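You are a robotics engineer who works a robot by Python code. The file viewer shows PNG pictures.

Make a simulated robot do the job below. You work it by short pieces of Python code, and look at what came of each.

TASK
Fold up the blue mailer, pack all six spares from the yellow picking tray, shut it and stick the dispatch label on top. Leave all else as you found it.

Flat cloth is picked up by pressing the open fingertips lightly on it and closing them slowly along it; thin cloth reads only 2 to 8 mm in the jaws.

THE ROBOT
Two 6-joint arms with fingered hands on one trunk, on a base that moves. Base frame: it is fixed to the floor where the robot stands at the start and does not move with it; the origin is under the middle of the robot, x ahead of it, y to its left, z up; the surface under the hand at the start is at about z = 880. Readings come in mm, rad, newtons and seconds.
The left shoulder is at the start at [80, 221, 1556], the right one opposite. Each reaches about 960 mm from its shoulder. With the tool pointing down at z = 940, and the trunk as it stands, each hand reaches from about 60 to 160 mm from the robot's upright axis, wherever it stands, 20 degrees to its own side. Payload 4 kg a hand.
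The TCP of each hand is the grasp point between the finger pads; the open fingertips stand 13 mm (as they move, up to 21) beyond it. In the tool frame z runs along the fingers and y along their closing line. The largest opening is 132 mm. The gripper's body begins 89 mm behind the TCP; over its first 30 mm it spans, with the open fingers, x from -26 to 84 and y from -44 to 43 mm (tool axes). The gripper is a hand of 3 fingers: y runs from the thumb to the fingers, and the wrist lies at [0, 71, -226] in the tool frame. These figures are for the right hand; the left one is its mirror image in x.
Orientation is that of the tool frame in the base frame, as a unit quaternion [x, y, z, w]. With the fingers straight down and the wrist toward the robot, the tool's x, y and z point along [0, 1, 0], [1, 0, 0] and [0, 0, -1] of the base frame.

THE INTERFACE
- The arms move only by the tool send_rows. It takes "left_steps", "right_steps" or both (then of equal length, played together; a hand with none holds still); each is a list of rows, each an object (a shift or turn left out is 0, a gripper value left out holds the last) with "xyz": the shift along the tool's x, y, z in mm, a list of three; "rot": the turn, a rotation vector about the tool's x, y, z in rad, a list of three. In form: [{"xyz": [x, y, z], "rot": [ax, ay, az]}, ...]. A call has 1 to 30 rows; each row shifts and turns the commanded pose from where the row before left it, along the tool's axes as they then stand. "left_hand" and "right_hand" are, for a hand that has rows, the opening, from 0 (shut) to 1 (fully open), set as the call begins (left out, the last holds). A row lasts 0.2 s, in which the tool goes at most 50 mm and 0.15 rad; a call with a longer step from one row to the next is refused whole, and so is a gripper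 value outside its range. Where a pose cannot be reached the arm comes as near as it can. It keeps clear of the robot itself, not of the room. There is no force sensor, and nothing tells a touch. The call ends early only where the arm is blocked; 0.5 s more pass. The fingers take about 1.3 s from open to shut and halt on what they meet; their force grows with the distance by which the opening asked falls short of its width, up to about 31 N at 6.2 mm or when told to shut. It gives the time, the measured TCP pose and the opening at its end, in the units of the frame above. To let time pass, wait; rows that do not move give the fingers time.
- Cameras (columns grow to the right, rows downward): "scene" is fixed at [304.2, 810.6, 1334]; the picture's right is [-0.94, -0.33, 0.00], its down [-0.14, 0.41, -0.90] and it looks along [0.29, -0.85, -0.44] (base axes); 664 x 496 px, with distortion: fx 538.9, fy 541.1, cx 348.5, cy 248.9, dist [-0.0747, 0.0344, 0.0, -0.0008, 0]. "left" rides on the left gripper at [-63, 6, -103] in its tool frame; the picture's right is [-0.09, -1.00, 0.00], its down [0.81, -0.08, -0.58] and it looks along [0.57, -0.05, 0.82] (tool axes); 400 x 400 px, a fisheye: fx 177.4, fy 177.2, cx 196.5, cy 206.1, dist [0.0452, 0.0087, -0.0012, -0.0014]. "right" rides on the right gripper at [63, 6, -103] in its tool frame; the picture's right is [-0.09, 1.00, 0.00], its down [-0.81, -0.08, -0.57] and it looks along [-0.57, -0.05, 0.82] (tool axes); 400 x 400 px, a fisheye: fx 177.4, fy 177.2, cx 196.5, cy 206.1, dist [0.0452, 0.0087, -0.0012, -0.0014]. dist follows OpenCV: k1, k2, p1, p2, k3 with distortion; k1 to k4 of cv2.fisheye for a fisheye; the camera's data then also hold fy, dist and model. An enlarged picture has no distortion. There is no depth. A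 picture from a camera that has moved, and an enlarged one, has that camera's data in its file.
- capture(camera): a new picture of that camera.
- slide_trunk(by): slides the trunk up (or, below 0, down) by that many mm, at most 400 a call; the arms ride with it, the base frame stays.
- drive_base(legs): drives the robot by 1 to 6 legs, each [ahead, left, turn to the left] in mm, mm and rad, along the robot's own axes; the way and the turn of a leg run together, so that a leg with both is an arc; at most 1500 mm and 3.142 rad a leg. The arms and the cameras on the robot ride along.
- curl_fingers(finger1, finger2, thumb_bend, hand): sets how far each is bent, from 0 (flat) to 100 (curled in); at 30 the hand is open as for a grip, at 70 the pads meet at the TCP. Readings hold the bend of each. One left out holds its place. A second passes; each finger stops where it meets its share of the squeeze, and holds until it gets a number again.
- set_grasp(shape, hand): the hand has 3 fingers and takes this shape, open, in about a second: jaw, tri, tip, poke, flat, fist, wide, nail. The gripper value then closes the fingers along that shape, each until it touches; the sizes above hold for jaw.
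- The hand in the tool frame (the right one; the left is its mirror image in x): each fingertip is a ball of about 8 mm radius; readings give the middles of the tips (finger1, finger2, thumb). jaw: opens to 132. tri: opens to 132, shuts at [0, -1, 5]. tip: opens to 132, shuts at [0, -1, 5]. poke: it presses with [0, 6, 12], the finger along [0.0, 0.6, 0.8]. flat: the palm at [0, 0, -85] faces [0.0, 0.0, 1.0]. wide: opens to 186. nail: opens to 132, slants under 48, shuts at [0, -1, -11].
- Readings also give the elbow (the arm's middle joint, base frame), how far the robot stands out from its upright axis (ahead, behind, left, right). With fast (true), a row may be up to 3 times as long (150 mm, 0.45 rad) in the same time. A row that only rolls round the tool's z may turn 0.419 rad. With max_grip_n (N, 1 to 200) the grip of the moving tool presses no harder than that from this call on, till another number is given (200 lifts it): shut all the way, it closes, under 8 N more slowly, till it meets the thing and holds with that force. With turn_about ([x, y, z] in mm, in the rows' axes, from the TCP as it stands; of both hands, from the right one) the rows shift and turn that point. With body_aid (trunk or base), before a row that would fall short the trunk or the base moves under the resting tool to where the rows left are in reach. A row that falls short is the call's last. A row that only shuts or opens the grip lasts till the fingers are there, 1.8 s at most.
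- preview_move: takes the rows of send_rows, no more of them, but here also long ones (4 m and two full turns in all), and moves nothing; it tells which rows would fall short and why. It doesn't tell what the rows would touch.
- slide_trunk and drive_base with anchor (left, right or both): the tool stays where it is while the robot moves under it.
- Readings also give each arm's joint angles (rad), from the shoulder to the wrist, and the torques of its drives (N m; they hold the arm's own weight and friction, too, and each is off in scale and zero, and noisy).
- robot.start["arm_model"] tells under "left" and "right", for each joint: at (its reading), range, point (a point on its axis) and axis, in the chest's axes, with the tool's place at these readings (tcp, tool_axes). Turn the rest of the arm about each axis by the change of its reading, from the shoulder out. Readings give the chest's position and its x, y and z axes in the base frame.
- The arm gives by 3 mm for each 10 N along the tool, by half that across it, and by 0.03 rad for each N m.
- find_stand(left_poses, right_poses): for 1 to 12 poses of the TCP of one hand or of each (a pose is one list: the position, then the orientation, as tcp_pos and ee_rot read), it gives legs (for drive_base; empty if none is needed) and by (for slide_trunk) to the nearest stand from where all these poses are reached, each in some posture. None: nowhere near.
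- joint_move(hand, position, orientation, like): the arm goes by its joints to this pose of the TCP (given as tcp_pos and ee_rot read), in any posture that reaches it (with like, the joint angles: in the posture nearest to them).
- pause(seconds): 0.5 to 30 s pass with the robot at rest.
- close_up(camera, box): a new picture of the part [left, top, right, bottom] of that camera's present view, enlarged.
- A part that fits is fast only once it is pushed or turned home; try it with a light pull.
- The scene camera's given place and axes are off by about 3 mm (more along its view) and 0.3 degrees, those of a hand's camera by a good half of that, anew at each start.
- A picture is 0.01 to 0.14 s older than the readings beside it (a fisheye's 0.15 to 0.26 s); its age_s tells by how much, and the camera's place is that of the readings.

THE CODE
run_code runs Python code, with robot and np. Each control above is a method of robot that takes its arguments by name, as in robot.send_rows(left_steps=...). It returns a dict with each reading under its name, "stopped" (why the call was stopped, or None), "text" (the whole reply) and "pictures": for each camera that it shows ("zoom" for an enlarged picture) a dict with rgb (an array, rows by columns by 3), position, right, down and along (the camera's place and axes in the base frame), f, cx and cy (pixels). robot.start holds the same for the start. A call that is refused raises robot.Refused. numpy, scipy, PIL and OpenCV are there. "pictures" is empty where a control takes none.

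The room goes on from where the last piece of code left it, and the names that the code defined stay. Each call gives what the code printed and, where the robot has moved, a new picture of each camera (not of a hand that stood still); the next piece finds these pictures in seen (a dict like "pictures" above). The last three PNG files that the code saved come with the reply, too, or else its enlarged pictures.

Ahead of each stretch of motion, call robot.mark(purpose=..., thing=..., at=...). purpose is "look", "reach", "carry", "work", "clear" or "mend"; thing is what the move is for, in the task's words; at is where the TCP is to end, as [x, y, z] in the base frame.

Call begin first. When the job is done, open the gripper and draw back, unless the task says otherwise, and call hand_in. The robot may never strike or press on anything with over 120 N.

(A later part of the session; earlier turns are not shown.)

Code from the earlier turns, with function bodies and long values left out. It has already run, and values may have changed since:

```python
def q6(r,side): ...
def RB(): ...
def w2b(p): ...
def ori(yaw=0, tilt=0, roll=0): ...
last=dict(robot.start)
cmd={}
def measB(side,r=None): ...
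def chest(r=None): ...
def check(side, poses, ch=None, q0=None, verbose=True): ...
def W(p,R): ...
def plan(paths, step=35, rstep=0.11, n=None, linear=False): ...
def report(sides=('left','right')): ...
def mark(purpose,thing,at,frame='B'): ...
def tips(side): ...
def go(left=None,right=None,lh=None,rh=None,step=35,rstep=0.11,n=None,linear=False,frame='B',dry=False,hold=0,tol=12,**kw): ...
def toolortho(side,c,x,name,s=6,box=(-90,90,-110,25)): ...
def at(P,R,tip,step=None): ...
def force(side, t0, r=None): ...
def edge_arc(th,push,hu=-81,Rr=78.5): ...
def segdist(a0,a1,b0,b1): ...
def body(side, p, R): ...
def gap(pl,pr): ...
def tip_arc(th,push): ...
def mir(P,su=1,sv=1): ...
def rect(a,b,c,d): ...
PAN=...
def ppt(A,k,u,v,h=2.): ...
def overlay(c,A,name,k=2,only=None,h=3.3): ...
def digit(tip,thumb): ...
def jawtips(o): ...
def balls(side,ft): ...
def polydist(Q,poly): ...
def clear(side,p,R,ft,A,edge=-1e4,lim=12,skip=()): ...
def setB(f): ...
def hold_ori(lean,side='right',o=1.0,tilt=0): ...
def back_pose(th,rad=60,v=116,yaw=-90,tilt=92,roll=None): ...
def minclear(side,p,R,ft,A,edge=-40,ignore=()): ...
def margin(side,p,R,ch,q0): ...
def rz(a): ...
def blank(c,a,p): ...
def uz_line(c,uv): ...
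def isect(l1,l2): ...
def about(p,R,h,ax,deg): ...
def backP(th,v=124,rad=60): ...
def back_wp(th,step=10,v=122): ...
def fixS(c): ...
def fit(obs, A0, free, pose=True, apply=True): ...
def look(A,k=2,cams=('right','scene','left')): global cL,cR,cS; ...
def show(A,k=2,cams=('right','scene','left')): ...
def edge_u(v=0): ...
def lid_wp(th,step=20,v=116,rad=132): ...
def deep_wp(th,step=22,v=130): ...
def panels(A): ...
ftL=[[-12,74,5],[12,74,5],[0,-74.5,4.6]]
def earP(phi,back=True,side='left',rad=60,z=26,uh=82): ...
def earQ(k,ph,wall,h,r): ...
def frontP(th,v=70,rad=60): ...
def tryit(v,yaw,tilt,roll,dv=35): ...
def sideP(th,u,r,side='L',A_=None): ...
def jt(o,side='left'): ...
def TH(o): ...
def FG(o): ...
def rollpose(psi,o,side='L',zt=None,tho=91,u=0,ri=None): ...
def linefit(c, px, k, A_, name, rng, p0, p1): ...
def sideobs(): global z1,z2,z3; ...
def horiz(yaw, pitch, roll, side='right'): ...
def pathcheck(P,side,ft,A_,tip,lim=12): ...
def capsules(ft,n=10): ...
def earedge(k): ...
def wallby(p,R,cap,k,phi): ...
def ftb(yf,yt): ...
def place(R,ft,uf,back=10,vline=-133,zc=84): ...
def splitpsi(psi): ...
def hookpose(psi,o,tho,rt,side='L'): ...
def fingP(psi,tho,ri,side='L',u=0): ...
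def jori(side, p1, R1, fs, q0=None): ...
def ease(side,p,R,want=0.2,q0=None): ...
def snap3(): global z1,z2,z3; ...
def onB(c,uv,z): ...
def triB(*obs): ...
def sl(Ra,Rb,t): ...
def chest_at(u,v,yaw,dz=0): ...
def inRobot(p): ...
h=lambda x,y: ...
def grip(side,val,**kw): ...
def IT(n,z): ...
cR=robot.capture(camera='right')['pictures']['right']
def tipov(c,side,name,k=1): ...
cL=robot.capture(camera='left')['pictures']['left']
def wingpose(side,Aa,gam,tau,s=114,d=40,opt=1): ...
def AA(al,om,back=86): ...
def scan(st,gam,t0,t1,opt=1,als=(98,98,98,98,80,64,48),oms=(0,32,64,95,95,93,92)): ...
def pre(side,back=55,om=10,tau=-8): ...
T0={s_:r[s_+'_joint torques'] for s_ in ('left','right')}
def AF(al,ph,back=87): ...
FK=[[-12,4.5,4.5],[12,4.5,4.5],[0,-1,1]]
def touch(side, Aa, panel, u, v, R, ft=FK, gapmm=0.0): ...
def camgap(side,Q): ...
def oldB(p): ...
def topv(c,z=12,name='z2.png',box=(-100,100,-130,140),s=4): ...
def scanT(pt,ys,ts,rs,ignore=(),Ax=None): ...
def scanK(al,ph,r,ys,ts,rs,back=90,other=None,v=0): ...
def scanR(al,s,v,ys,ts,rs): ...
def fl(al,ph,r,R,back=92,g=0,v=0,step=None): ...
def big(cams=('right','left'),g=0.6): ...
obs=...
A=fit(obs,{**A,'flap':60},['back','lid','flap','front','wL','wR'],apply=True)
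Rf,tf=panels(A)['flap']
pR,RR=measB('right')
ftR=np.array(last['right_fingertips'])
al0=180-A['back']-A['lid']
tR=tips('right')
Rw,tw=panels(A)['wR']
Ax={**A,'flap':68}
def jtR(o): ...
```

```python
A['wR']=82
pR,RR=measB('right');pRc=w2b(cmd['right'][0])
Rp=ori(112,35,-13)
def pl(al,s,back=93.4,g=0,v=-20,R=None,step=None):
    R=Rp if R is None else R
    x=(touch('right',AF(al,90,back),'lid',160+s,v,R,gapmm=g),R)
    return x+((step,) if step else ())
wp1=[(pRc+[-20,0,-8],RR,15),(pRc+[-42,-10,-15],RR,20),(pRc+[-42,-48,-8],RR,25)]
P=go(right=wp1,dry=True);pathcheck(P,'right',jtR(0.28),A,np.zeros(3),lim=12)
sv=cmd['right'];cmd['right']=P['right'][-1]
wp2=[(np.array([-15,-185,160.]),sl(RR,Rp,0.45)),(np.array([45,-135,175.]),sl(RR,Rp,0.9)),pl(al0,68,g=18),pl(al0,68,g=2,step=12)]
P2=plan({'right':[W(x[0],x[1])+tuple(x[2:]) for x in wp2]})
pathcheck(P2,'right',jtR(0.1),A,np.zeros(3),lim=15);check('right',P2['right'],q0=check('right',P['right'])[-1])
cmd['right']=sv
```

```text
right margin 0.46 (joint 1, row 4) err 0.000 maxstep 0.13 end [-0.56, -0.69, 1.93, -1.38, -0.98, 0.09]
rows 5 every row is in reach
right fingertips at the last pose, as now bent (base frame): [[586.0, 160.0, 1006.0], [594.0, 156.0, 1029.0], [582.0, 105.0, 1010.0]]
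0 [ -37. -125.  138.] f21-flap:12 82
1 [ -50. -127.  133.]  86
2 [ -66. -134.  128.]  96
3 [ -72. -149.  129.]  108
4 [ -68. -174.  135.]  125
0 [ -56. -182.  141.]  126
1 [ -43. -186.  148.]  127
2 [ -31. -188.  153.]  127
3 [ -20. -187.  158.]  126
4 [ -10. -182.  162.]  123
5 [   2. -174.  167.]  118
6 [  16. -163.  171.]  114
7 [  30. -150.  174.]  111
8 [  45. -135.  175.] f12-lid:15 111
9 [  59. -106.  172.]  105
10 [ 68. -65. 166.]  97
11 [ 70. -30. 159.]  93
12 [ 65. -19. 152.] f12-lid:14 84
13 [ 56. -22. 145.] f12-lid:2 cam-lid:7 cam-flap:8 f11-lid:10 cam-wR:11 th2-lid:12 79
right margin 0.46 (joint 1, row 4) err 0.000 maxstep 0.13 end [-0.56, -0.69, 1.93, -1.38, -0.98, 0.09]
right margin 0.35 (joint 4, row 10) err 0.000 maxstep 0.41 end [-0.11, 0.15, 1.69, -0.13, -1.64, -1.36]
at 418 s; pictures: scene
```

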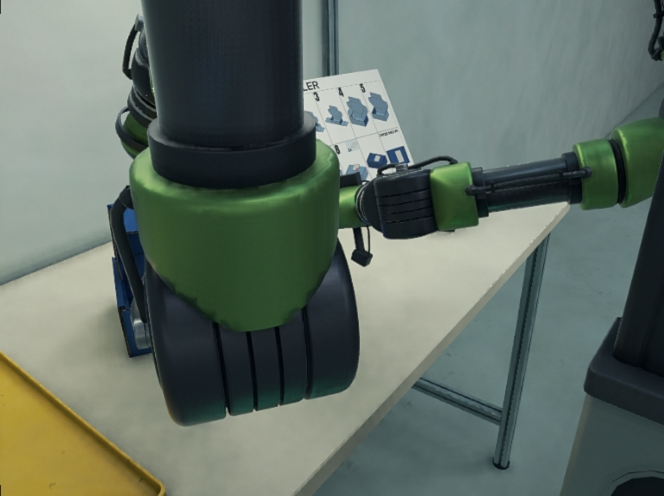

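```python
qe=np.array([-0.11,0.15,1.69,-0.13,-1.64,-1.36])
for y,t,ro in [(112,35,-13),(120,35,-8),(125,40,-8),(125,30,-8),(130,35,-10),(120,45,-5),(112,45,-8),(135,30,-5),(125,25,-12)]:
    R=ori(y,t,ro);o=[]
    for al,s in ((51,68),(24,75),(0,85)):
        p,_=pl(al,s,R=R);o.append((round(margin('right',p,R,chest(),qe)[0],2),clear('right',p,R,FK,AF(al,62 if al>40 else 100,93.4),lim=22)))
    print((y,t,ro),o[0],o[1][0],o[2])
```

```text
(112, 35, -13) (np.float64(0.37), 'f22-lid:1 cam-lid:5 cam-flap:6 f21-lid:7 cam-wR:8 th2-lid:12') 0.41 (np.float64(0.48), 'f22-lid:1 th2-lid:3 f12-lid:6 th1-lid:8 th0-lid:15 f21-lid:21')
(120, 35, -8) (np.float64(0.32), 'f22-lid:1 f21-lid:8 th2-lid:12 f12-lid:19') 0.35 (np.float64(0.42), 'f22-lid:1 th2-lid:2 f12-lid:4 th1-lid:7 th0-lid:14 f21-lid:21')
(125, 40, -8) (np.float64(0.36), 'f22-lid:1 f21-lid:9 th2-lid:12 f12-lid:18') 0.39 (np.float64(0.46), 'f22-lid:1 th2-lid:1 f12-lid:4 th1-lid:5 th0-lid:9 f21-lid:21')
(125, 30, -8) (np.float64(0.31), 'f22-lid:1 f21-lid:7 th2-lid:12 f12-lid:18') 0.34 (np.float64(0.41), 'f22-lid:1 th2-lid:2 f12-lid:4 th1-lid:10 th0-lid:19 f21-lid:20')
(130, 35, -10) (np.float64(0.38), 'f22-lid:1 f21-lid:8 th2-lid:12 f12-lid:17') 0.41 (np.float64(0.48), 'f22-lid:1 th2-lid:2 f12-lid:5 th1-lid:8 th0-lid:15 f21-lid:21')
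(120, 45, -5) (np.float64(0.33), 'f22-lid:1 f21-lid:11 th2-lid:11 f12-lid:18 th1-lid:21') 0.36 (np.float64(0.43), 'f22-lid:1 th2-lid:1 th1-lid:2 f12-lid:3 th0-lid:4')
(112, 45, -8) (np.float64(0.37), 'f22-lid:1 f21-lid:10 th2-lid:11 cam-lid:12 cam-wR:13 cam-flap:16') 0.41 (np.float64(0.49), 'f22-lid:1 th2-lid:1 th1-lid:2 f12-lid:4 th0-lid:4 f21-lid:22')
(135, 30, -5) (np.float64(0.31), 'f22-lid:1 f21-lid:7 th2-lid:11 f12-lid:15 f11-lid:22') 0.34 (np.float64(0.4), 'f22-lid:1 th2-lid:2 f12-lid:3 th1-lid:9 th0-lid:19 f21-lid:21')
(125, 25, -12) (np.float64(0.35), 'f22-lid:1 f21-lid:5 th2-lid:13 f12-lid:19 f20-lid:19 cam-lid:20') 0.38 (np.float64(0.44), 'f22-lid:1 th2-lid:4 f12-lid:5 th1-lid:13 f21-lid:19')
at 418 s; pictures: none, as the robot has not moved
```

```python
Rp=ori(122,36,-9)
go(right=wp1,max_grip_n=200)
wp2=[(np.array([-15,-185,160.]),sl(RR,Rp,0.45)),(np.array([48,-135,175.]),sl(RR,Rp,0.9)),pl(al0,68,g=18),pl(al0,68,g=3,step=12)]
P2=go(right=wp2,dry=True,rstep=0.1)
assert min(minclear('right',w2b(p),RB().T@R,FK,A,edge=-1e4) for p,R in P2['right'][:-1])>7
mark('reach','blue mailer: top of the lid',wp2[-1][0])
go(right=wp2,rh=0.0,rstep=0.1)
T0['right']=last['right_joint torques']
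report();print(tips('right').round(1))
Rl,tl=panels(A)['lid'];print(((tips('right')-tl)@Rl).round(1))
look(A)
```

```text
right margin 0.46 (joint 1, row 4) err 0.000 maxstep 0.13 end [-0.56, -0.69, 1.93, -1.38, -0.98, 0.09]
rows 5
  right B [ -69.7 -175.5  135.8] err [-1.5 -1.2  0.8] rot [-0.  0. -0.] grip 37.5 bend [59.0, 59.0, 59.0] t 419.9
right margin 0.31 (joint 4, row 11) err 0.000 maxstep 0.42 end [-0.08, 0.23, 1.59, -0.07, -1.66, -1.56]
rows 15 every row is in reach
right fingertips at the last pose, as now bent (base frame): [[773.0, 174.0, 1036.0], [796.0, 168.0, 1039.0], [778.0, 127.0, 1007.0]]
right margin 0.31 (joint 4, row 11) err 0.000 maxstep 0.42 end [-0.08, 0.23, 1.59, -0.07, -1.66, -1.56]
rows 15
  right B [ 55.2 -20.8 145.3] err [-1.5 -1.7  0.6] rot [ 0.4 -0.3  0.2] grip 0.0 bend [74.0, 74.0, 76.0] t 423.6
  left B [-65.7   3.  211. ] err [-1.8 -2.6  2.1] rot [-0.  -0.   0.1] grip 0.0 bend [73.0, 74.0, 74.0] t 423.6
  right B [ 55.2 -20.8 145.3] err [-1.5 -1.7  0.6] rot [ 0.4 -0.3  0.2] grip 0.0 bend [74.0, 74.0, 76.0] t 423.6
[[ 44.5 -26.  142. ]
 [ 64.2 -13.5 145.1]
 [ 54.9 -19.9 146. ]]
[[227.5 -26.  -11.9]
 [217.5 -13.5 -29.1]
 [224.1 -19.9 -22.5]]
at 424 s; pictures: scene, right, a1.png, a2.png, a3.png
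```

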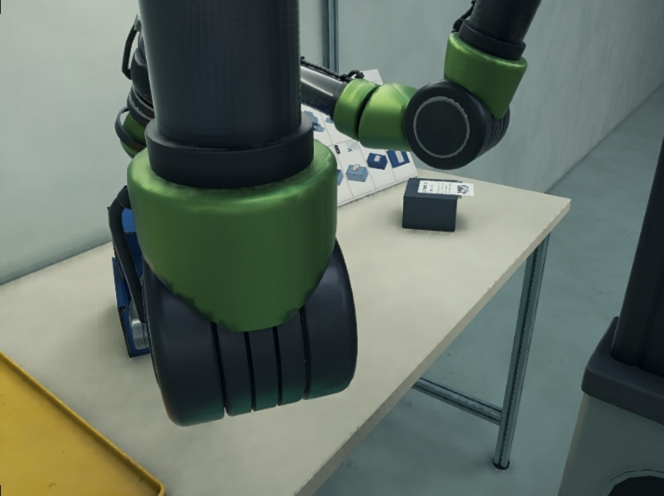

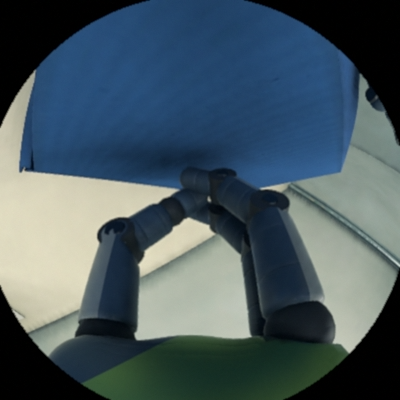

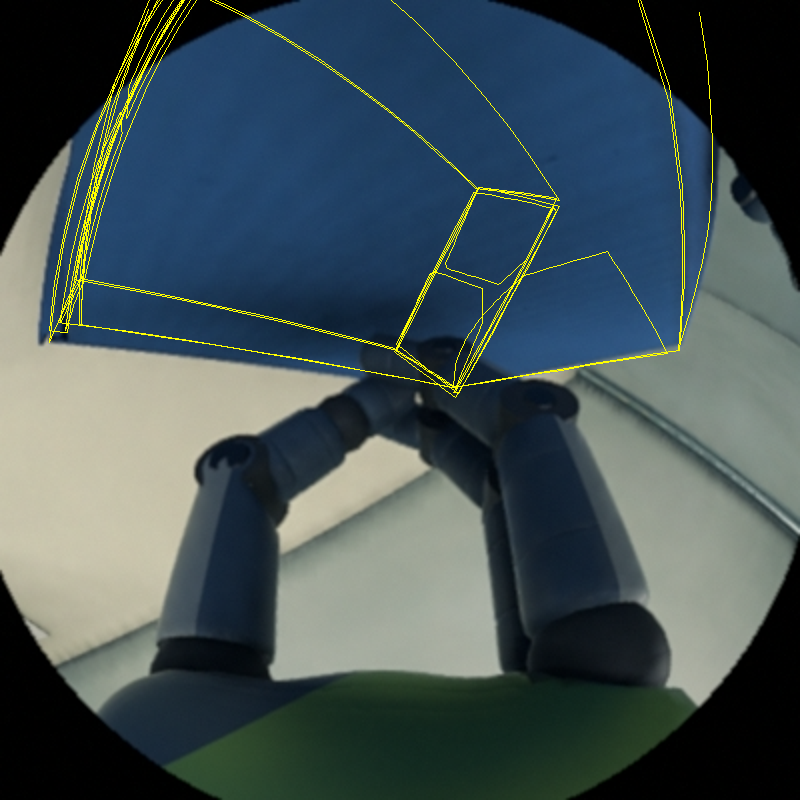

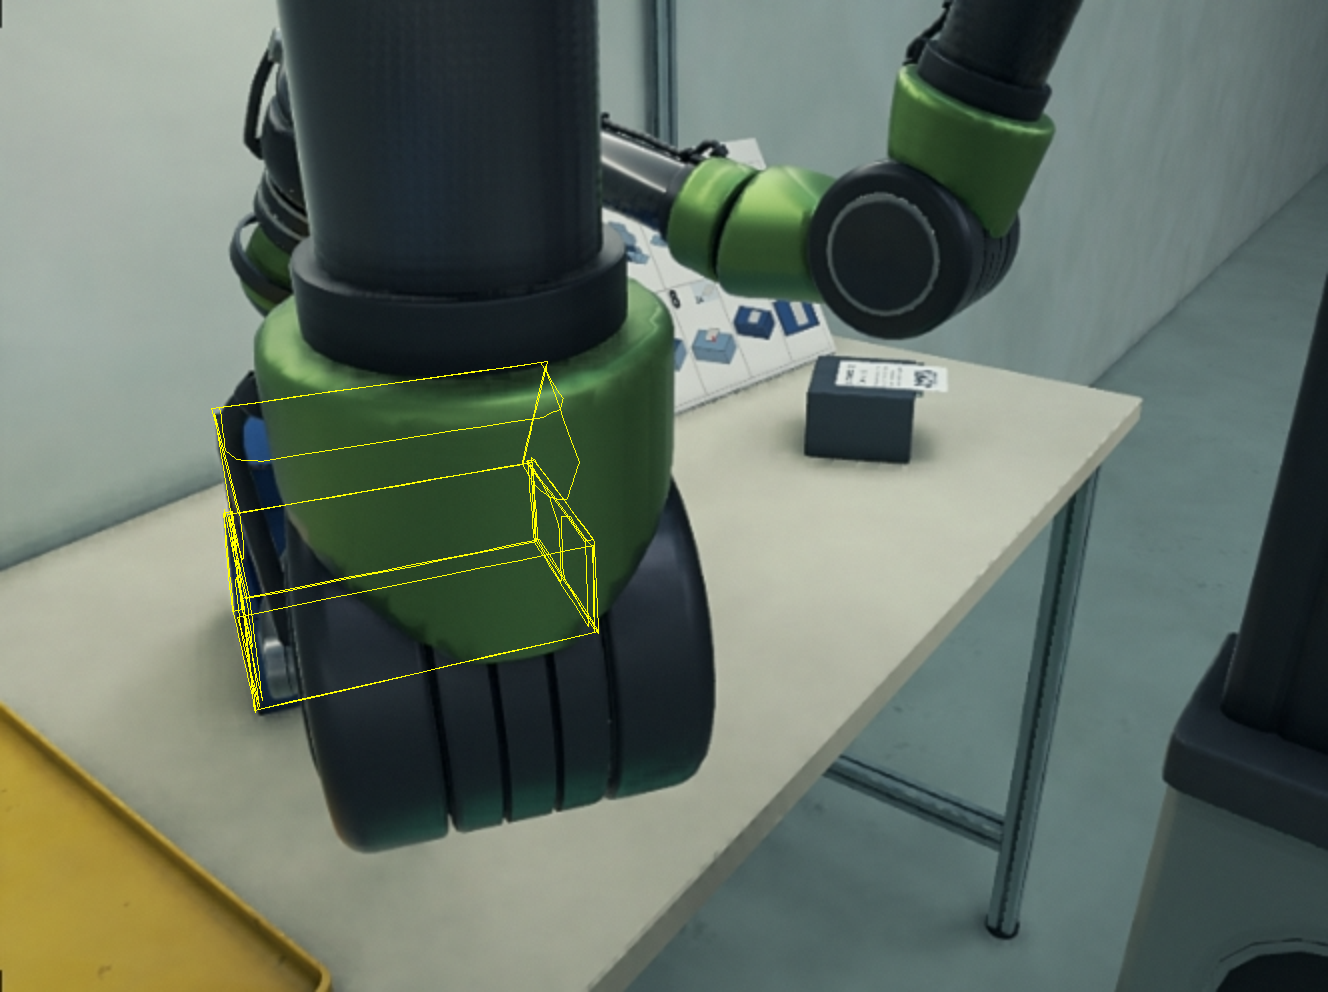

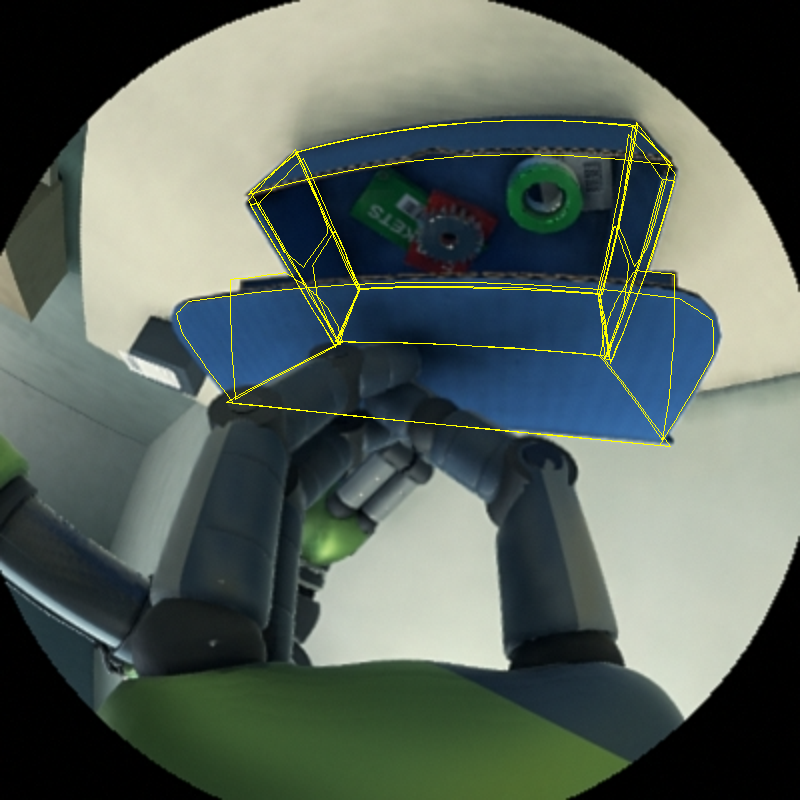

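```python
big(('left','right'))
```

```text
at 424 s; pictures: b_left.png, b_right.png
```

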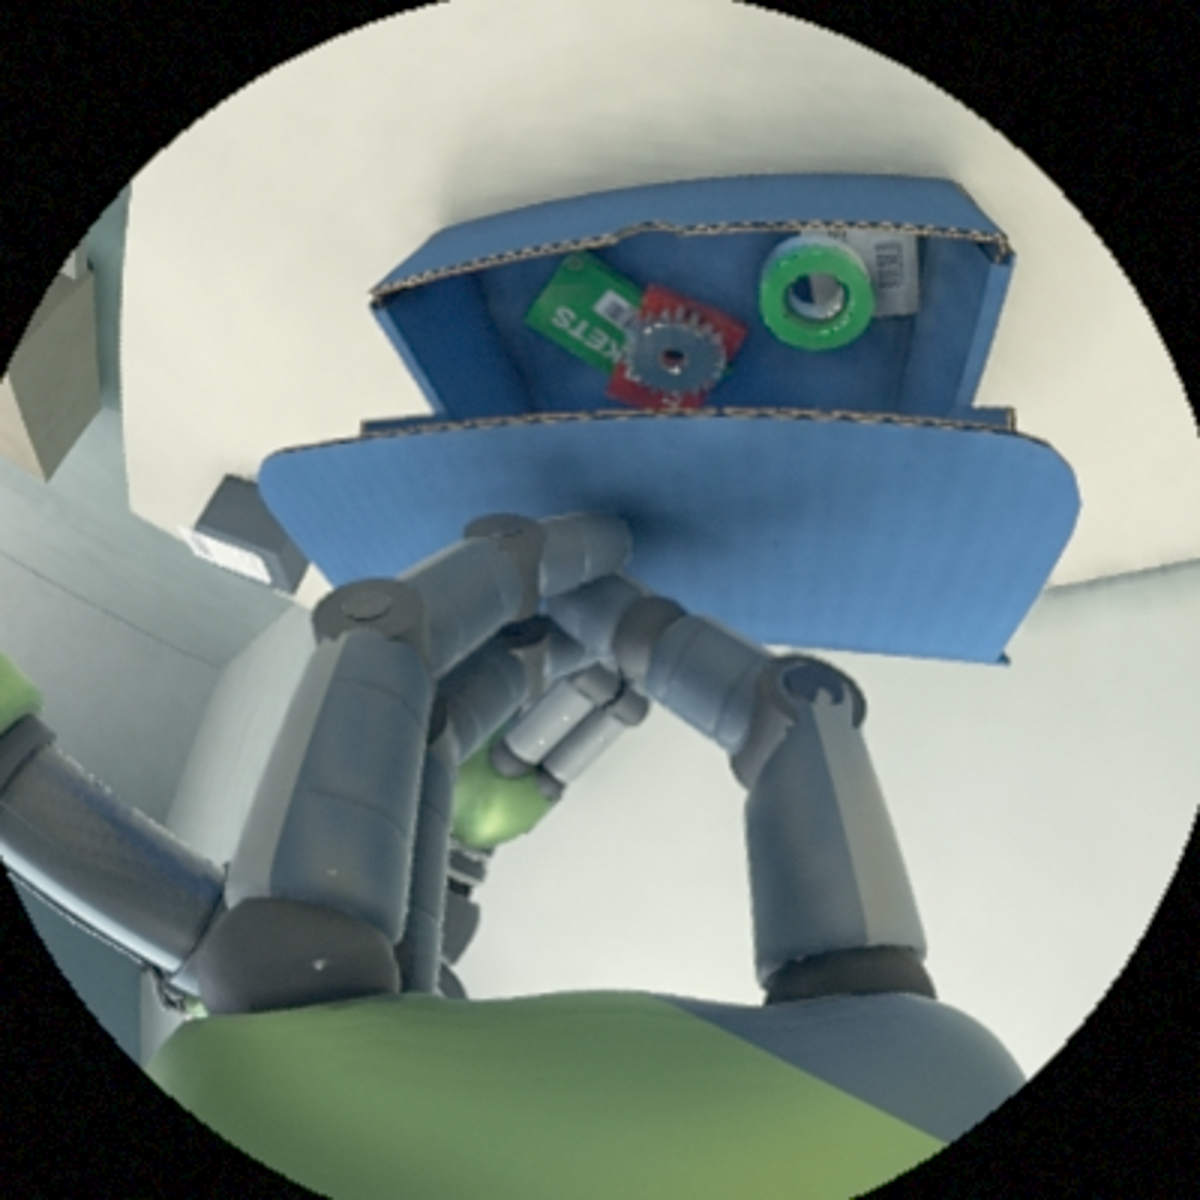

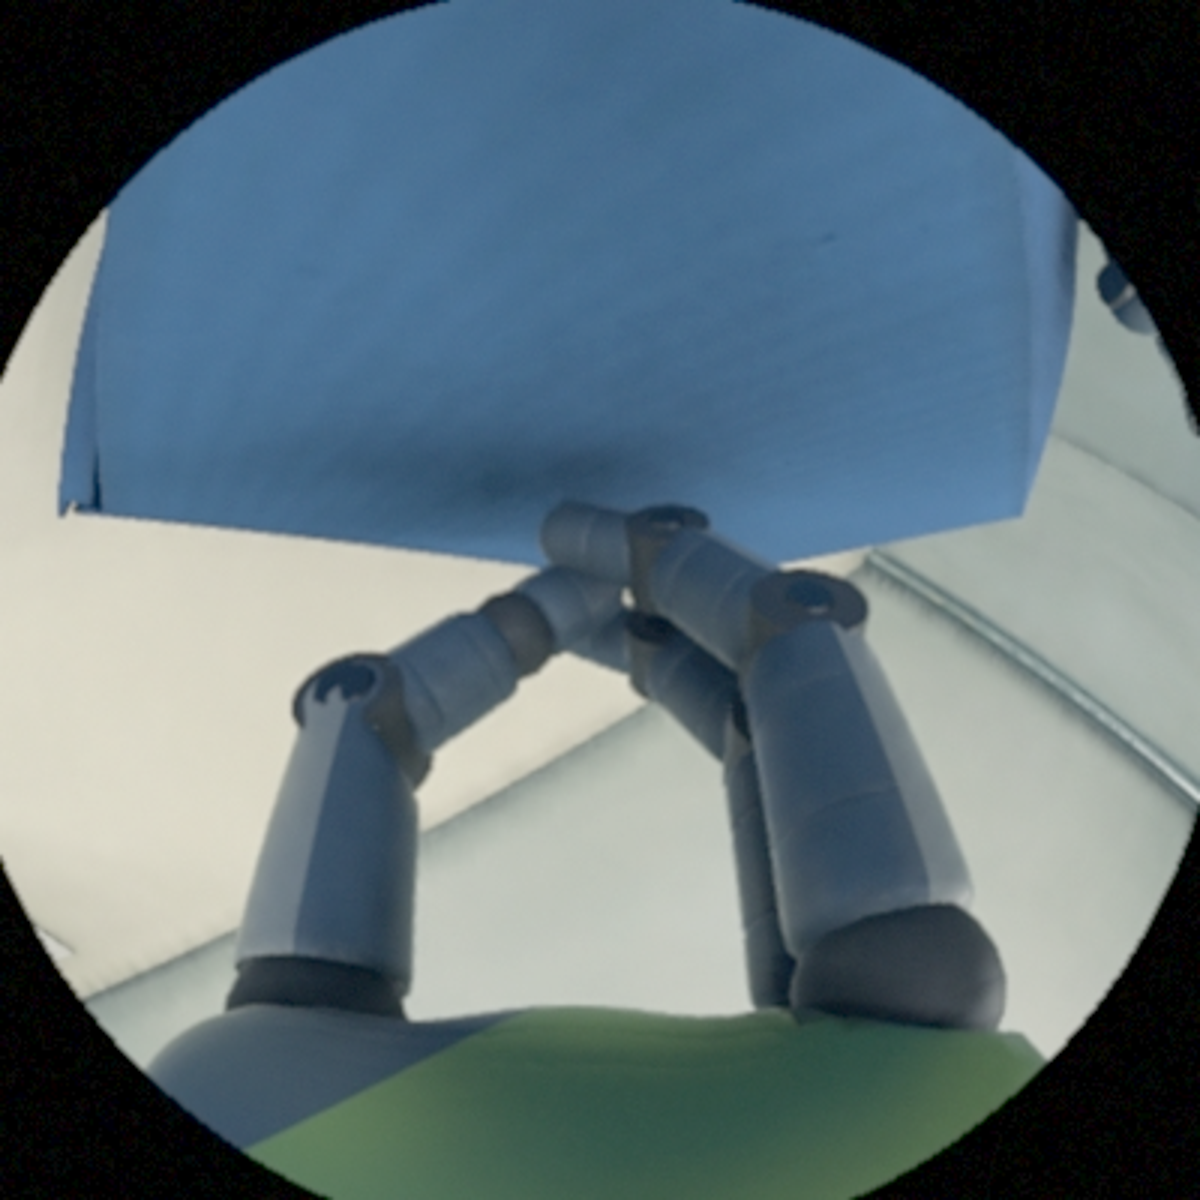

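```python
obs=[(cL,3,(1013,410),'wL',287,186,1.5),(cL,3,(1008,662),'lid',317,117,0),(cL,3,(362,424),'wR',287,-186,1.5),
(cL,3,(440,231),'base',-82,-126,0),(cL,3,(955,181),'base',-82,126,0),(cL,3,(371,296),'front',-160,-123,1.5),(cL,3,(1012,248),'front',-160,123,1.5),
(cL,3,(1025,437),'flap',389,90,1.5),(cL,3,(1081,500),'flap',370,110,1.5),(cL,3,(258,480),'flap',372,-110,1.5),
(cR,3,(1024,514),'lid',317,117,0),(cR,3,(60,516),'oR',83,-208,0),(cR,3,(99,512),'lid',160,-115,0)]
A=fit(obs,{**A},['back','lid','flap','front','wL','wR'],apply=True)
def state():
    Rf,tf=panels(A)['flap'];Rl,tl=panels(A)['lid']
    print('al',round(180-A['back']-A['lid'],1),'ph',A['flap'],'L on flap',((tips('left')-tf)@Rf-[317,0,0]).round(1).tolist(),'R on lid',((tips('right')-tl)@Rl-[160,0,0]).round(1).tolist())
    print('flap tip',ppt(A,'flap',389,0,0).round(1),'wall top inner',ppt(A,'front',-160,0,3).round(1))
state();report()
```

```text
pose [-0.2 -1.1  0.4] {'back': 92.9, 'lid': 37.8, 'beL': 90, 'wL': 87.4, 'front': 86.6, 'feL': 90, 'oL': 90, 'sL': 90, 'iL': 90, 'feR': 90, 'beR': 90, 'oR': 90, 'sR': 90, 'iR': 90, 'wR': 89.6, 'pivot': -83, 'base': 0, 'flap': 59.7, 'roll': 0} res [3.6 0.5 6.  2.9 1.7 0.8 2.7 2.9 3.7 4.5 3.4 0.5 4.5]
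al 49.3 ph 59.7 L on flap [[49.2, 5.0, -9.9], [25.5, 2.3, -17.2], [38.1, 2.7, -16.7]] R on lid [[67.5, -25.2, -13.3], [56.9, -12.9, -30.3], [63.8, -19.2, -23.8]]
flap tip [-96.6   0.  188.9] wall top inner [-84.7   0.   80.9]
  left B [-65.4   4.6 211. ] err [-1.8 -2.6  2.1] rot [-0.  -0.   0.1] grip 0.0 bend [73.0, 74.0, 74.0] t 423.6
  right B [ 55.3 -20.1 145.3] err [-1.6 -1.7  0.6] rot [ 0.4 -0.3  0.2] grip 0.0 bend [74.0, 74.0, 76.0] t 423.6
at 424 s; pictures: none, as the robot has not moved
```

```python
def Lw(al,ph,r,R,h=-9.5,v=5,step=10,back=None):
    c=ppt(AF(al,ph,back or A['back']),'flap',317+r,v,h)
    return (c-R@ftL-offL,R,step)
def Rw_(al,s,R,h=-9.5,v=-25,step=10,back=None):
    c=ppt(AF(al,90,back or A['back']),'lid',160+s,v,h)
    return (c-R@ftR1-offR,R,step)
ftL=np.array(last['left_fingertips'][0]);ftR1=np.array(last['right_fingertips'][0])
offL=measB('left')[0]-w2b(cmd['left'][0]);offR=measB('right')[0]-w2b(cmd['right'][0])
RL0=RB().T@cmd['left'][1];RP=RB().T@cmd['right'][1];RS=ori(-102,8,38)
wl=[];wr=[]
for t in (0.2,0.4,0.6,0.8,1):
    al=49.3-3.3*t;ph=59.7+41*t;R=sl(RL0,RS,t);r=49.2-8.5*np.radians((ph-al-10.4)-8*t)
    wl.append(Lw(al,ph,r,R,h=-9.9+1.4*t));wr.append(Rw_(al,67.5,RP,h=-13.3+4.3*min(1,2*t)))
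    print(round(al),round(ph),round(r),wl[-1][0].round(),clear('left',wl[-1][0],R,FK,AF(al,ph,93),lim=12),gap(W(*wl[-1][:2]),W(*wr[-1][:2]))[0])
P=go(left=wl,right=wr,dry=True);print(camgap('left',check('left',P['left'])))
mark('work','blue mailer: fold the tuck flap',wl[-1][0])
go(left=wl,right=wr)
A.update(lid=180-46-A['back'],flap=100.7)
print(force('right',T0['right']).round(1));state()
look(A,cams=('right','left'));big(('left',))
```

```text
49 68 48 [-64.   7. 200.] f12-flap:-1 th2-flap:3 f22-flap:4 79
48 76 47 [-63.   7. 192.] f12-flap:-2 f22-flap:0 th2-flap:1 76
47 84 46 [-61.   7. 185.] f22-flap:-3 f12-flap:-2 th2-flap:-1 th1-flap:12 73
47 92 45 [-59.   8. 178.] f22-flap:-6 f12-flap:-3 th2-flap:-3 th1-flap:9 f21-flap:11 70
46 101 44 [-55.   8. 172.] f22-flap:-8 th2-flap:-5 f12-flap:-3 th1-flap:7 f21-flap:8 f22-lid:11 67
left margin 0.52 (joint 2, row 0) err 0.000 maxstep 0.07 end [-0.61, -0.13, 1.98, -0.55, -1.2, -1.43]
right margin 0.35 (joint 4, row 0) err 0.000 maxstep 0.01 end [-0.09, 0.21, 1.6, -0.07, -1.66, -1.55]
rows 4 every row is in reach
left fingertips at the last pose, as now bent (base frame): [[717.0, 251.0, 1045.0], [729.0, 235.0, 1059.0], [721.0, 244.0, 1054.0]]
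right fingertips at the last pose, as now bent (base frame): [[765.0, 155.0, 1017.0], [788.0, 149.0, 1020.0], [776.0, 152.0, 1021.0]]
left margin 0.52 (joint 2, row 0) err 0.000 maxstep 0.07 end [-0.61, -0.13, 1.98, -0.55, -1.2, -1.43]
[236. 231. 226. 223.]
left margin 0.52 (joint 2, row 0) err 0.000 maxstep 0.07 end [-0.61, -0.13, 1.98, -0.55, -1.2, -1.43]
right margin 0.35 (joint 4, row 0) err 0.000 maxstep 0.01 end [-0.09, 0.21, 1.6, -0.07, -1.66, -1.55]
rows 4
  left B [-57.6   7.2 175. ] err [-2.6 -0.4  3.2] rot [ 0.   0.1 -0. ] grip 0.0 bend [74.0, 74.0, 74.0] t 424.8
  right B [ 48.6 -20.1 142.6] err [-1.8 -1.9  2.9] rot [ 0.5 -0.4  0.1] grip 0.0 bend [74.0, 74.0, 76.0] t 424.8
[ 1.5 -1.3  2.5]
al 46.0 ph 100.7 L on flap [[43.3, 7.2, -9.8], [19.8, 5.6, -1.7], [30.3, 5.3, -8.7]] R on lid [[68.6, -25.9, -10.5], [57.7, -12.9, -26.8], [64.9, -19.2, -20.7]]
flap tip [-75.3   0.  136.2] wall top inner [-84.7   0.   80.9]
at 425 s; pictures: scene, right, left, a1.png, a2.png, b_left.png
```

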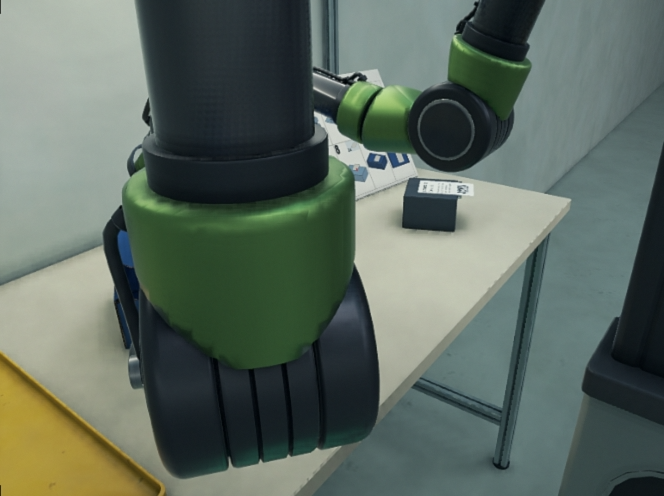

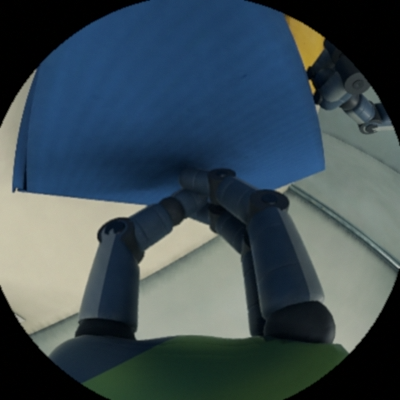

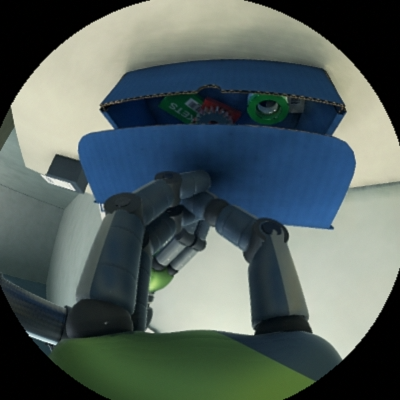

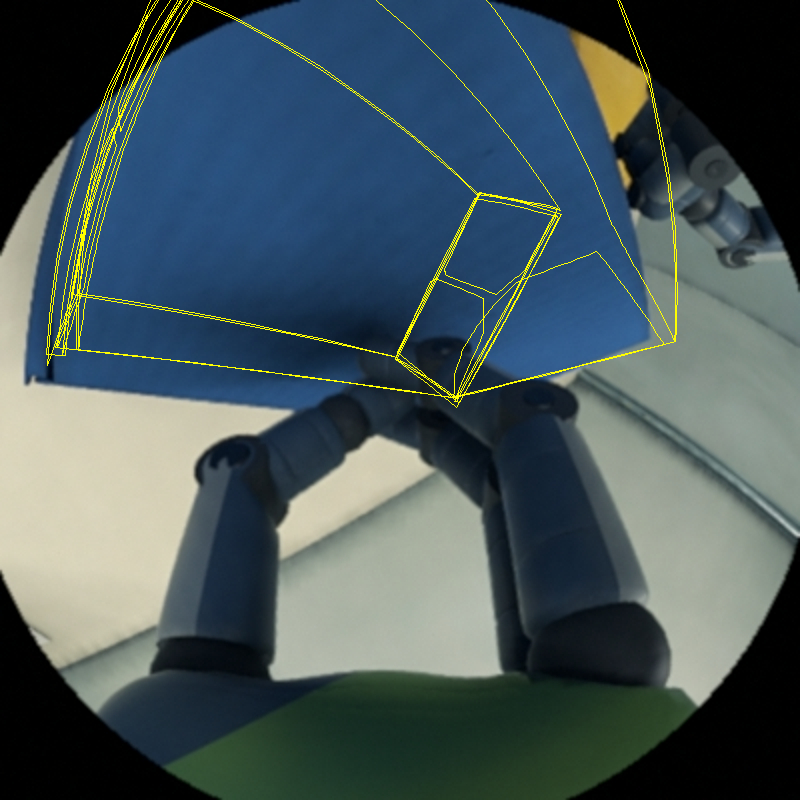

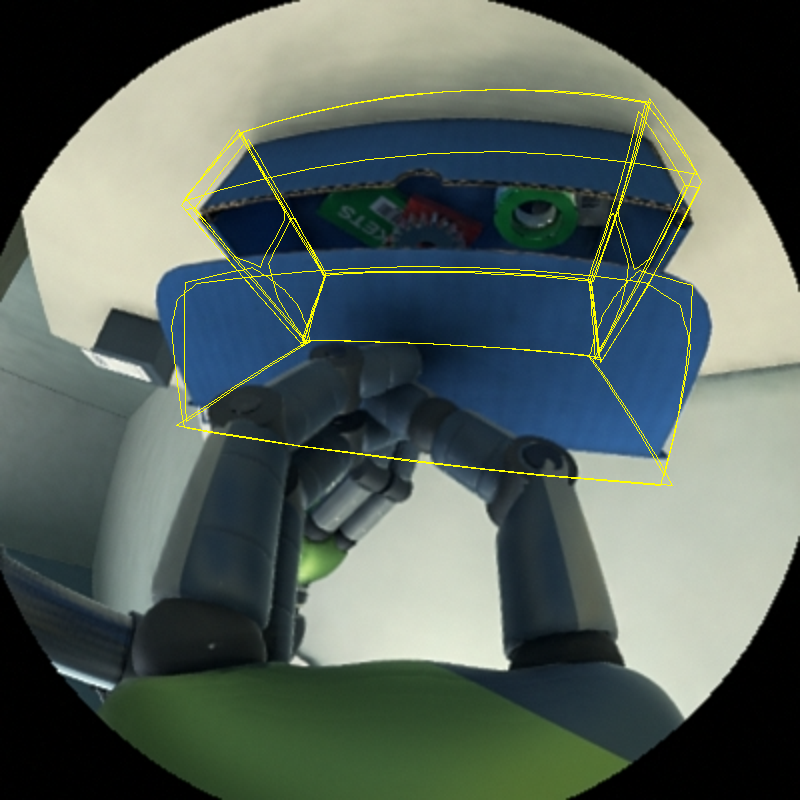

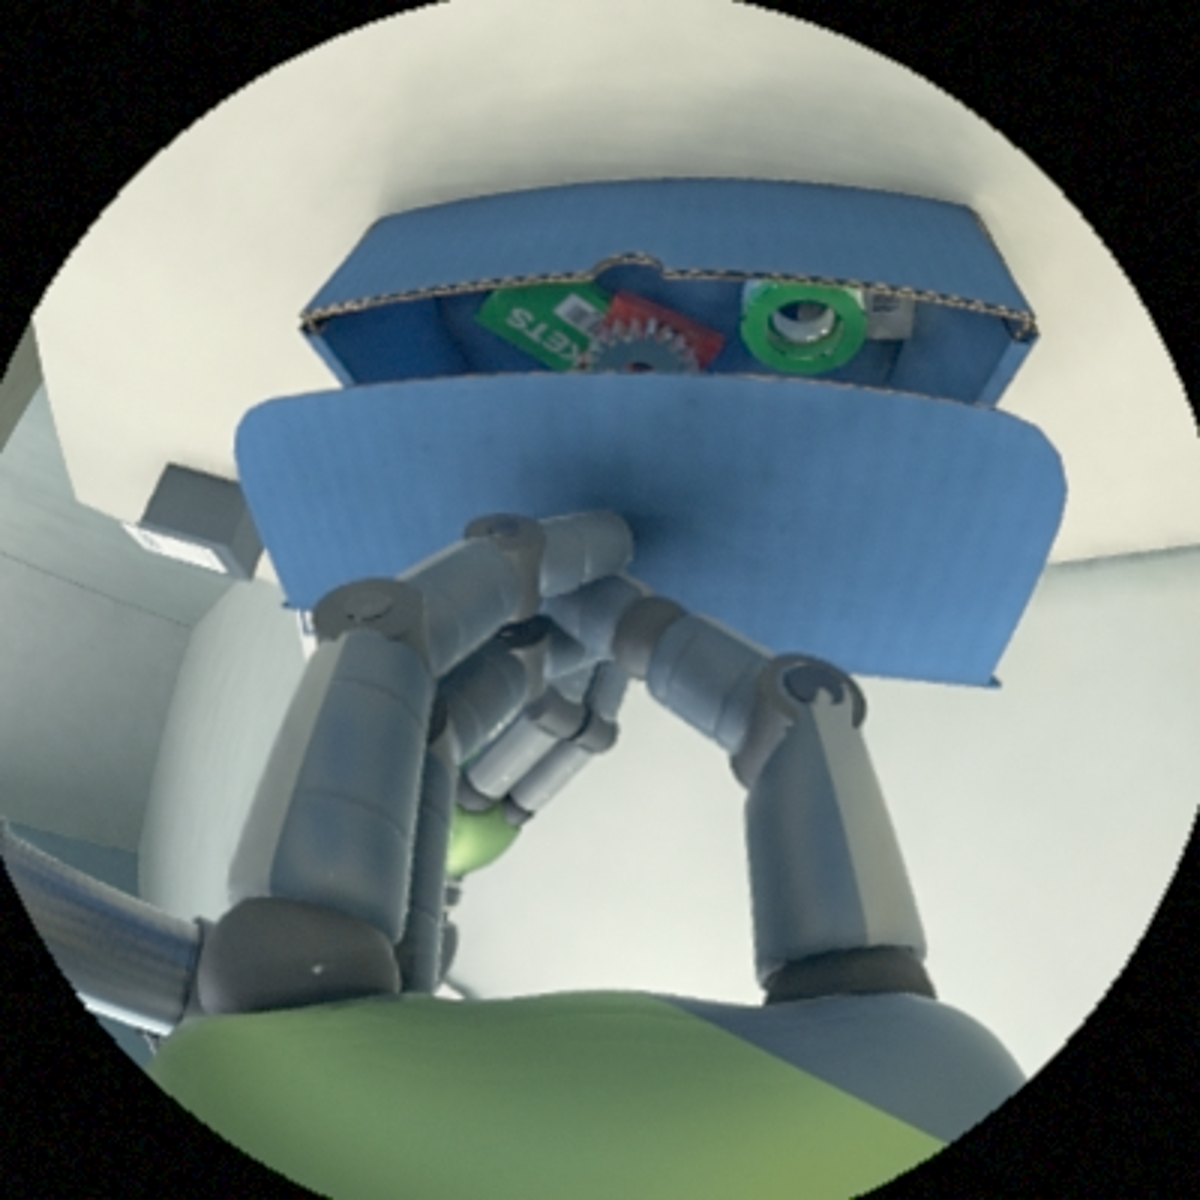

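```python
obs=[(cL,3,(999,685),'lid',317,117,0),(cL,3,(282,605),'lid',317,-117,0),
(cL,3,(376,220),'base',-82,-126,0),(cL,3,(972,207),'base',-82,126,0),(cL,3,(301,318),'front',-160,-123,1.5),(cL,3,(1036,320),'front',-160,123,1.5),
(cL,3,(998,407),'flap',389,90,1.5),(cL,3,(1066,480),'flap',370,110,1.5),(cL,3,(234,445),'flap',370,-110,1.5),(cL,3,(278,398),'flap',389,-90,1.5),
(cR,2,(649,339),'lid',317,117,0),(cR,2,(25,385),'oR',83,-208,0),(cR,2,(54,382),'lid',160,-115,0)]
A=fit(obs,{**A},['back','lid','flap','front'],apply=True)
state();report();show(A,2,('right','left'))
```

```text
pose [18.1 -0.4 -2.7] {'back': 94.0, 'lid': 47.6, 'beL': 90, 'wL': 87.4, 'front': 85.7, 'feL': 90, 'oL': 90, 'sL': 90, 'iL': 90, 'feR': 90, 'beR': 90, 'oR': 90, 'sR': 90, 'iR': 90, 'wR': 89.6, 'pivot': -83, 'base': 0, 'flap': 76.1, 'roll': 0} res [1.  3.2 3.4 2.3 1.1 1.9 2.4 4.1 3.1 4.5 3.7 4.  3.7]
al 38.4 ph 76.1 L on flap [[37.7, 3.6, -10.7], [12.7, 3.0, -9.8], [24.8, 2.1, -13.3]] R on lid [[78.5, -24.4, -10.0], [66.0, -10.6, -24.3], [73.7, -17.3, -19.4]]
flap tip [-105.7    0.   135.9] wall top inner [-85.9   0.   80.9]
  left B [-76.    4.1 175. ] err [-2.6 -0.5  3.2] rot [ 0.   0.1 -0. ] grip 0.0 bend [74.0, 74.0, 74.0] t 424.8
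  right B [ 31.4 -18.2 142.6] err [-1.7 -1.9  2.9] rot [ 0.5 -0.3  0.1] grip 0.0 bend [74.0, 74.0, 76.0] t 424.8
at 425 s; pictures: a1.png, a2.png
```

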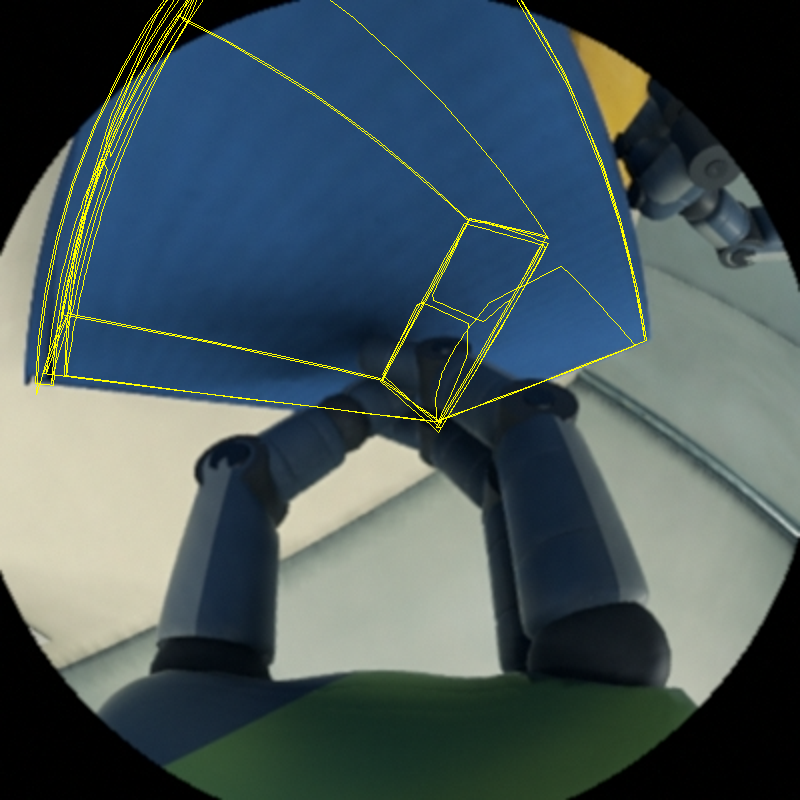

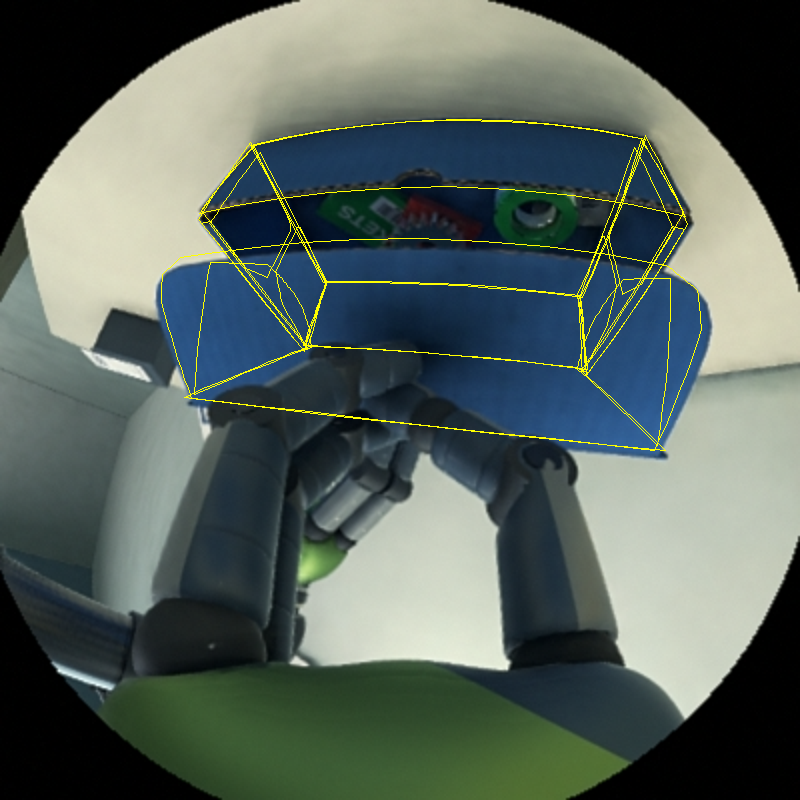

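```python
qR=q6(last,'right');qK=q6(last,'left')
FR=np.array(last['right_fingertips']);FL=np.array(last['left_fingertips']);print(FR.tolist(),FL.tolist())
out=[]
for y in (100,112,122,135):
  for t in (10,20,30,40):
    for ro in (-15,-9,0,10):
        R=ori(y,t,ro);p=ppt(A,'back',150,0,-8.3)-R@FR[0]
        d=minclear('right',p,R,FR,A,edge=-1e4,ignore=('f12',))
        m=margin('right',p,R,chest(),qR)[0]
        out.append((round(float(d),1),y,t,ro,round(float(m),2)))
out=[o for o in out if o[4]>0.15];out.sort(key=lambda o:-o[0]);print(out[:10])
print(balls('right',FR)[0][:20],balls('right',FR)[1][[0,17,18,35]].round())
for R_,nm in [(ori(-102,10,12),'a'),(ori(-102,10,25),'b'),(ori(-95,20,15),'c')]:
  for al,ph,r in [(42,42,57),(40,78,52),(36,102,49),(22,103,47)]:
    Ax=AF(al,ph,94);p=ppt(Ax,'flap',317+r,0,-8.5)-R_@FL[1]
    m,q=margin('left',p,R_,chest(),qK)
    print(nm,al,ph,p.round(),round(m,2),camgap('left',[q]),clear('left',p,R_,FL,Ax,lim=10))
```

```text
[[12.2, -0.6, 1.6], [-11.3, -0.1, 2.5], [-0.3, 1.2, 0.0]] [[-13.0, 1.6, 2.4], [11.8, -1.1, 2.9], [0.0, 2.1, -0.1]]
[(7.5, 100, 40, 10, 0.41), (6.5, 112, 40, 10, 0.41), (5.9, 100, 30, 10, 0.34), (5.6, 122, 40, 10, 0.24), (5.2, 100, 40, 0, 0.48), (4.4, 112, 40, 0, 0.51), (4.3, 112, 30, 10, 0.39), (3.9, 100, 20, 10, 0.3), (3.8, 122, 40, 0, 0.55), (3.7, 100, 30, 0, 0.39)]
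['f10', 'f10', 'f10', 'f10', 'f10', 'f10', 'f11', 'f11', 'f11', 'f11', 'f11', 'f11', 'f12', 'f12', 'f12', 'f12', 'f12', 'f12', 'f20', 'f20'] [[ 12.  30. -88.]
 [ 12.  -1.   2.]
 [-11.  30. -88.]
 [-11.  -0.   2.]]
a 42 42 [-110.    2.  197.] 0.26 [264.] f22-flap:1 th2-flap:2 f12-flap:3
a 40 78 [-104.    2.  159.] 0.36 [261.] f22-flap:1 th2-flap:9
a 36 102 [-93.   2. 133.] 0.43 [264.] f22-flap:1
a 22 103 [-100.    2.   95.] 0.53 [259.] f22-flap:1 f22-front:6 f21-flap:9
b 42 42 [-110.    2.  194.] 0.49 [235.] th2-flap:-1 f12-flap:0 f22-flap:1
b 40 78 [-104.    2.  156.] 0.59 [233.] f22-flap:1 th2-flap:7 f12-flap:8
b 36 102 [-93.   2. 130.] 0.68 [237.] f22-flap:1
b 22 103 [-100.    2.   93.] 0.77 [231.] f22-flap:1 f22-front:6 th2-front:9
c 42 42 [-110.    1.  196.] 0.27 [260.] f22-flap:1 f12-flap:2 th2-flap:2
c 40 78 [-104.    1.  158.] 0.38 [257.] f22-flap:1 th2-flap:9
c 36 102 [-93.   1. 133.] 0.45 [260.] f22-flap:1
c 22 103 [-100.    1.   95.] 0.55 [255.] f22-flap:1 f22-front:6 f21-flap:8
at 425 s; pictures: none, as the robot has not moved
```

```python
Rh=ori(102,40,5);RL1=ori(-102,10,18)
pLc=w2b(cmd['left'][0]);RL0=RB().T@cmd['left'][1];pRc=w2b(cmd['right'][0]);RP=RB().T@cmd['right'][1]
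pL1=ppt(AF(41,42,94),'flap',317+56,0,-8.5)-RL1@FL[1]
hook=lambda g:ppt(A,'back',150,0,-8.3-g)-Rh@FR[0]
wl=[(pLc+[-10,0,17],sl(RL0,RL1,0.2),12),(pLc+[-22,-1,30],sl(RL0,RL1,0.55),12),(pL1+[0,0,6],sl(RL0,RL1,0.9),12),(pL1,RL1,12)]
wr=[(pRc+[10,1,4],sl(RP,Rh,0.1)),(np.array([88,-8,122.]),sl(RP,Rh,0.6)),(hook(7)+[0,0,14],Rh),(hook(2.5),Rh,12)]
P=go(left=wl,right=wr,dry=True)
pathcheck(P,'right',FR,AF(42,60,94),np.zeros(3),lim=10)
for (p,R) in P['left']: print(w2b(p).round(),[clear('left',w2b(p),RB().T@R,FL,AF(40,ph,94),lim=1) for ph in (42,)])
assert min(minclear('right',w2b(p),RB().T@R,FR,A,edge=-1e4) for p,R in P['right'])>0
```

```text
left margin 0.37 (joint 4, row 6) err 0.000 maxstep 0.08 end [-0.61, -0.01, 2.02, -0.48, -1.63, -1.74]
right margin 0.32 (joint 4, row 2) err 0.000 maxstep 0.16 end [-0.01, 0.47, 1.01, 0.03, -1.56, -1.23]
rows 7 every row is in reach
left fingertips at the last pose, as now bent (base frame): [[689.0, 281.0, 1069.0], [702.0, 261.0, 1075.0], [694.0, 271.0, 1075.0]]
right fingertips at the last pose, as now bent (base frame): [[825.0, 119.0, 953.0], [844.0, 105.0, 950.0], [835.0, 112.0, 955.0]]
0 [ 37. -16. 143.] f12-lid:2 76
1 [ 46. -15. 143.] f12-lid:8 91
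2 [ 69. -12. 134.]  115
3 [ 89.  -8. 121.]  131
4 [102.  -0. 100.]  131
5 [105.   2.  82.] f12-back:8 f12-lid:9 127
6 [101.   2.  72.] f12-back:3 f12-lid:4 f11-back:8 f11-lid:8 124
[-79.   5. 183.] ['f12-flap:-9 th2-flap:-7 f11-flap:-5 f22-flap:-3']
[-85.   5. 191.] ['f12-flap:-7']
[-90.   4. 199.] ['f12-flap:1']
[-96.   4. 202.] ['']
[-107.    2.  200.] ['']
[-111.    2.  198.] ['']
[-111.    2.  193.] ['f12-flap:1']
at 425 s; pictures: scene
```

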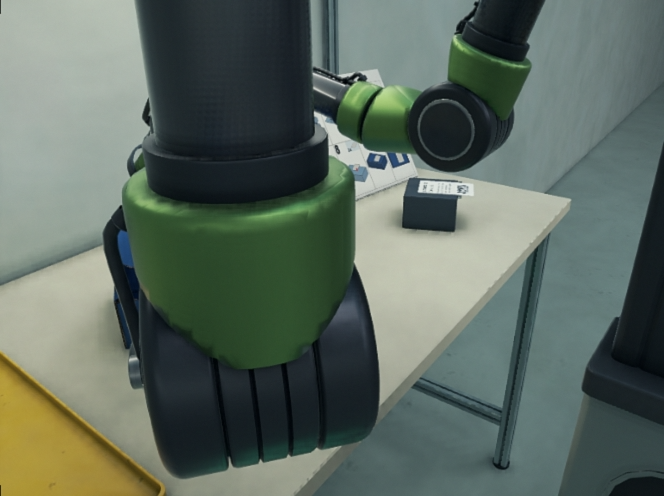

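```python
mark('mend','blue mailer: tuck flap and back wall',pL1)
go(left=wl,right=wr)
T0['left']=last['left_joint torques'];T0['right']=last['right_joint torques']
A.update(lid=180-41-A['back'],flap=42)
look(A,cams=('right','left'));big(('left',))
```

```text
left margin 0.37 (joint 4, row 6) err 0.000 maxstep 0.08 end [-0.61, -0.01, 2.02, -0.48, -1.63, -1.74]
right margin 0.32 (joint 4, row 2) err 0.000 maxstep 0.16 end [-0.01, 0.47, 1.01, 0.03, -1.56, -1.23]
rows 7
  left B [-111.8   -0.1  192.7] err [-0.6 -2.   0.1] rot [ 0.2 -0.3 -0.1] grip 0.0 bend [74.0, 74.0, 74.0] t 427.4
  right B [102.1   2.9  73.2] err [1.  0.9 0.9] rot [ 0.1 -0.2  0.1] grip 0.0 bend [74.0, 74.0, 76.0] t 427.4
at 427 s; pictures: scene, right, left, a1.png, a2.png, b_left.png
```

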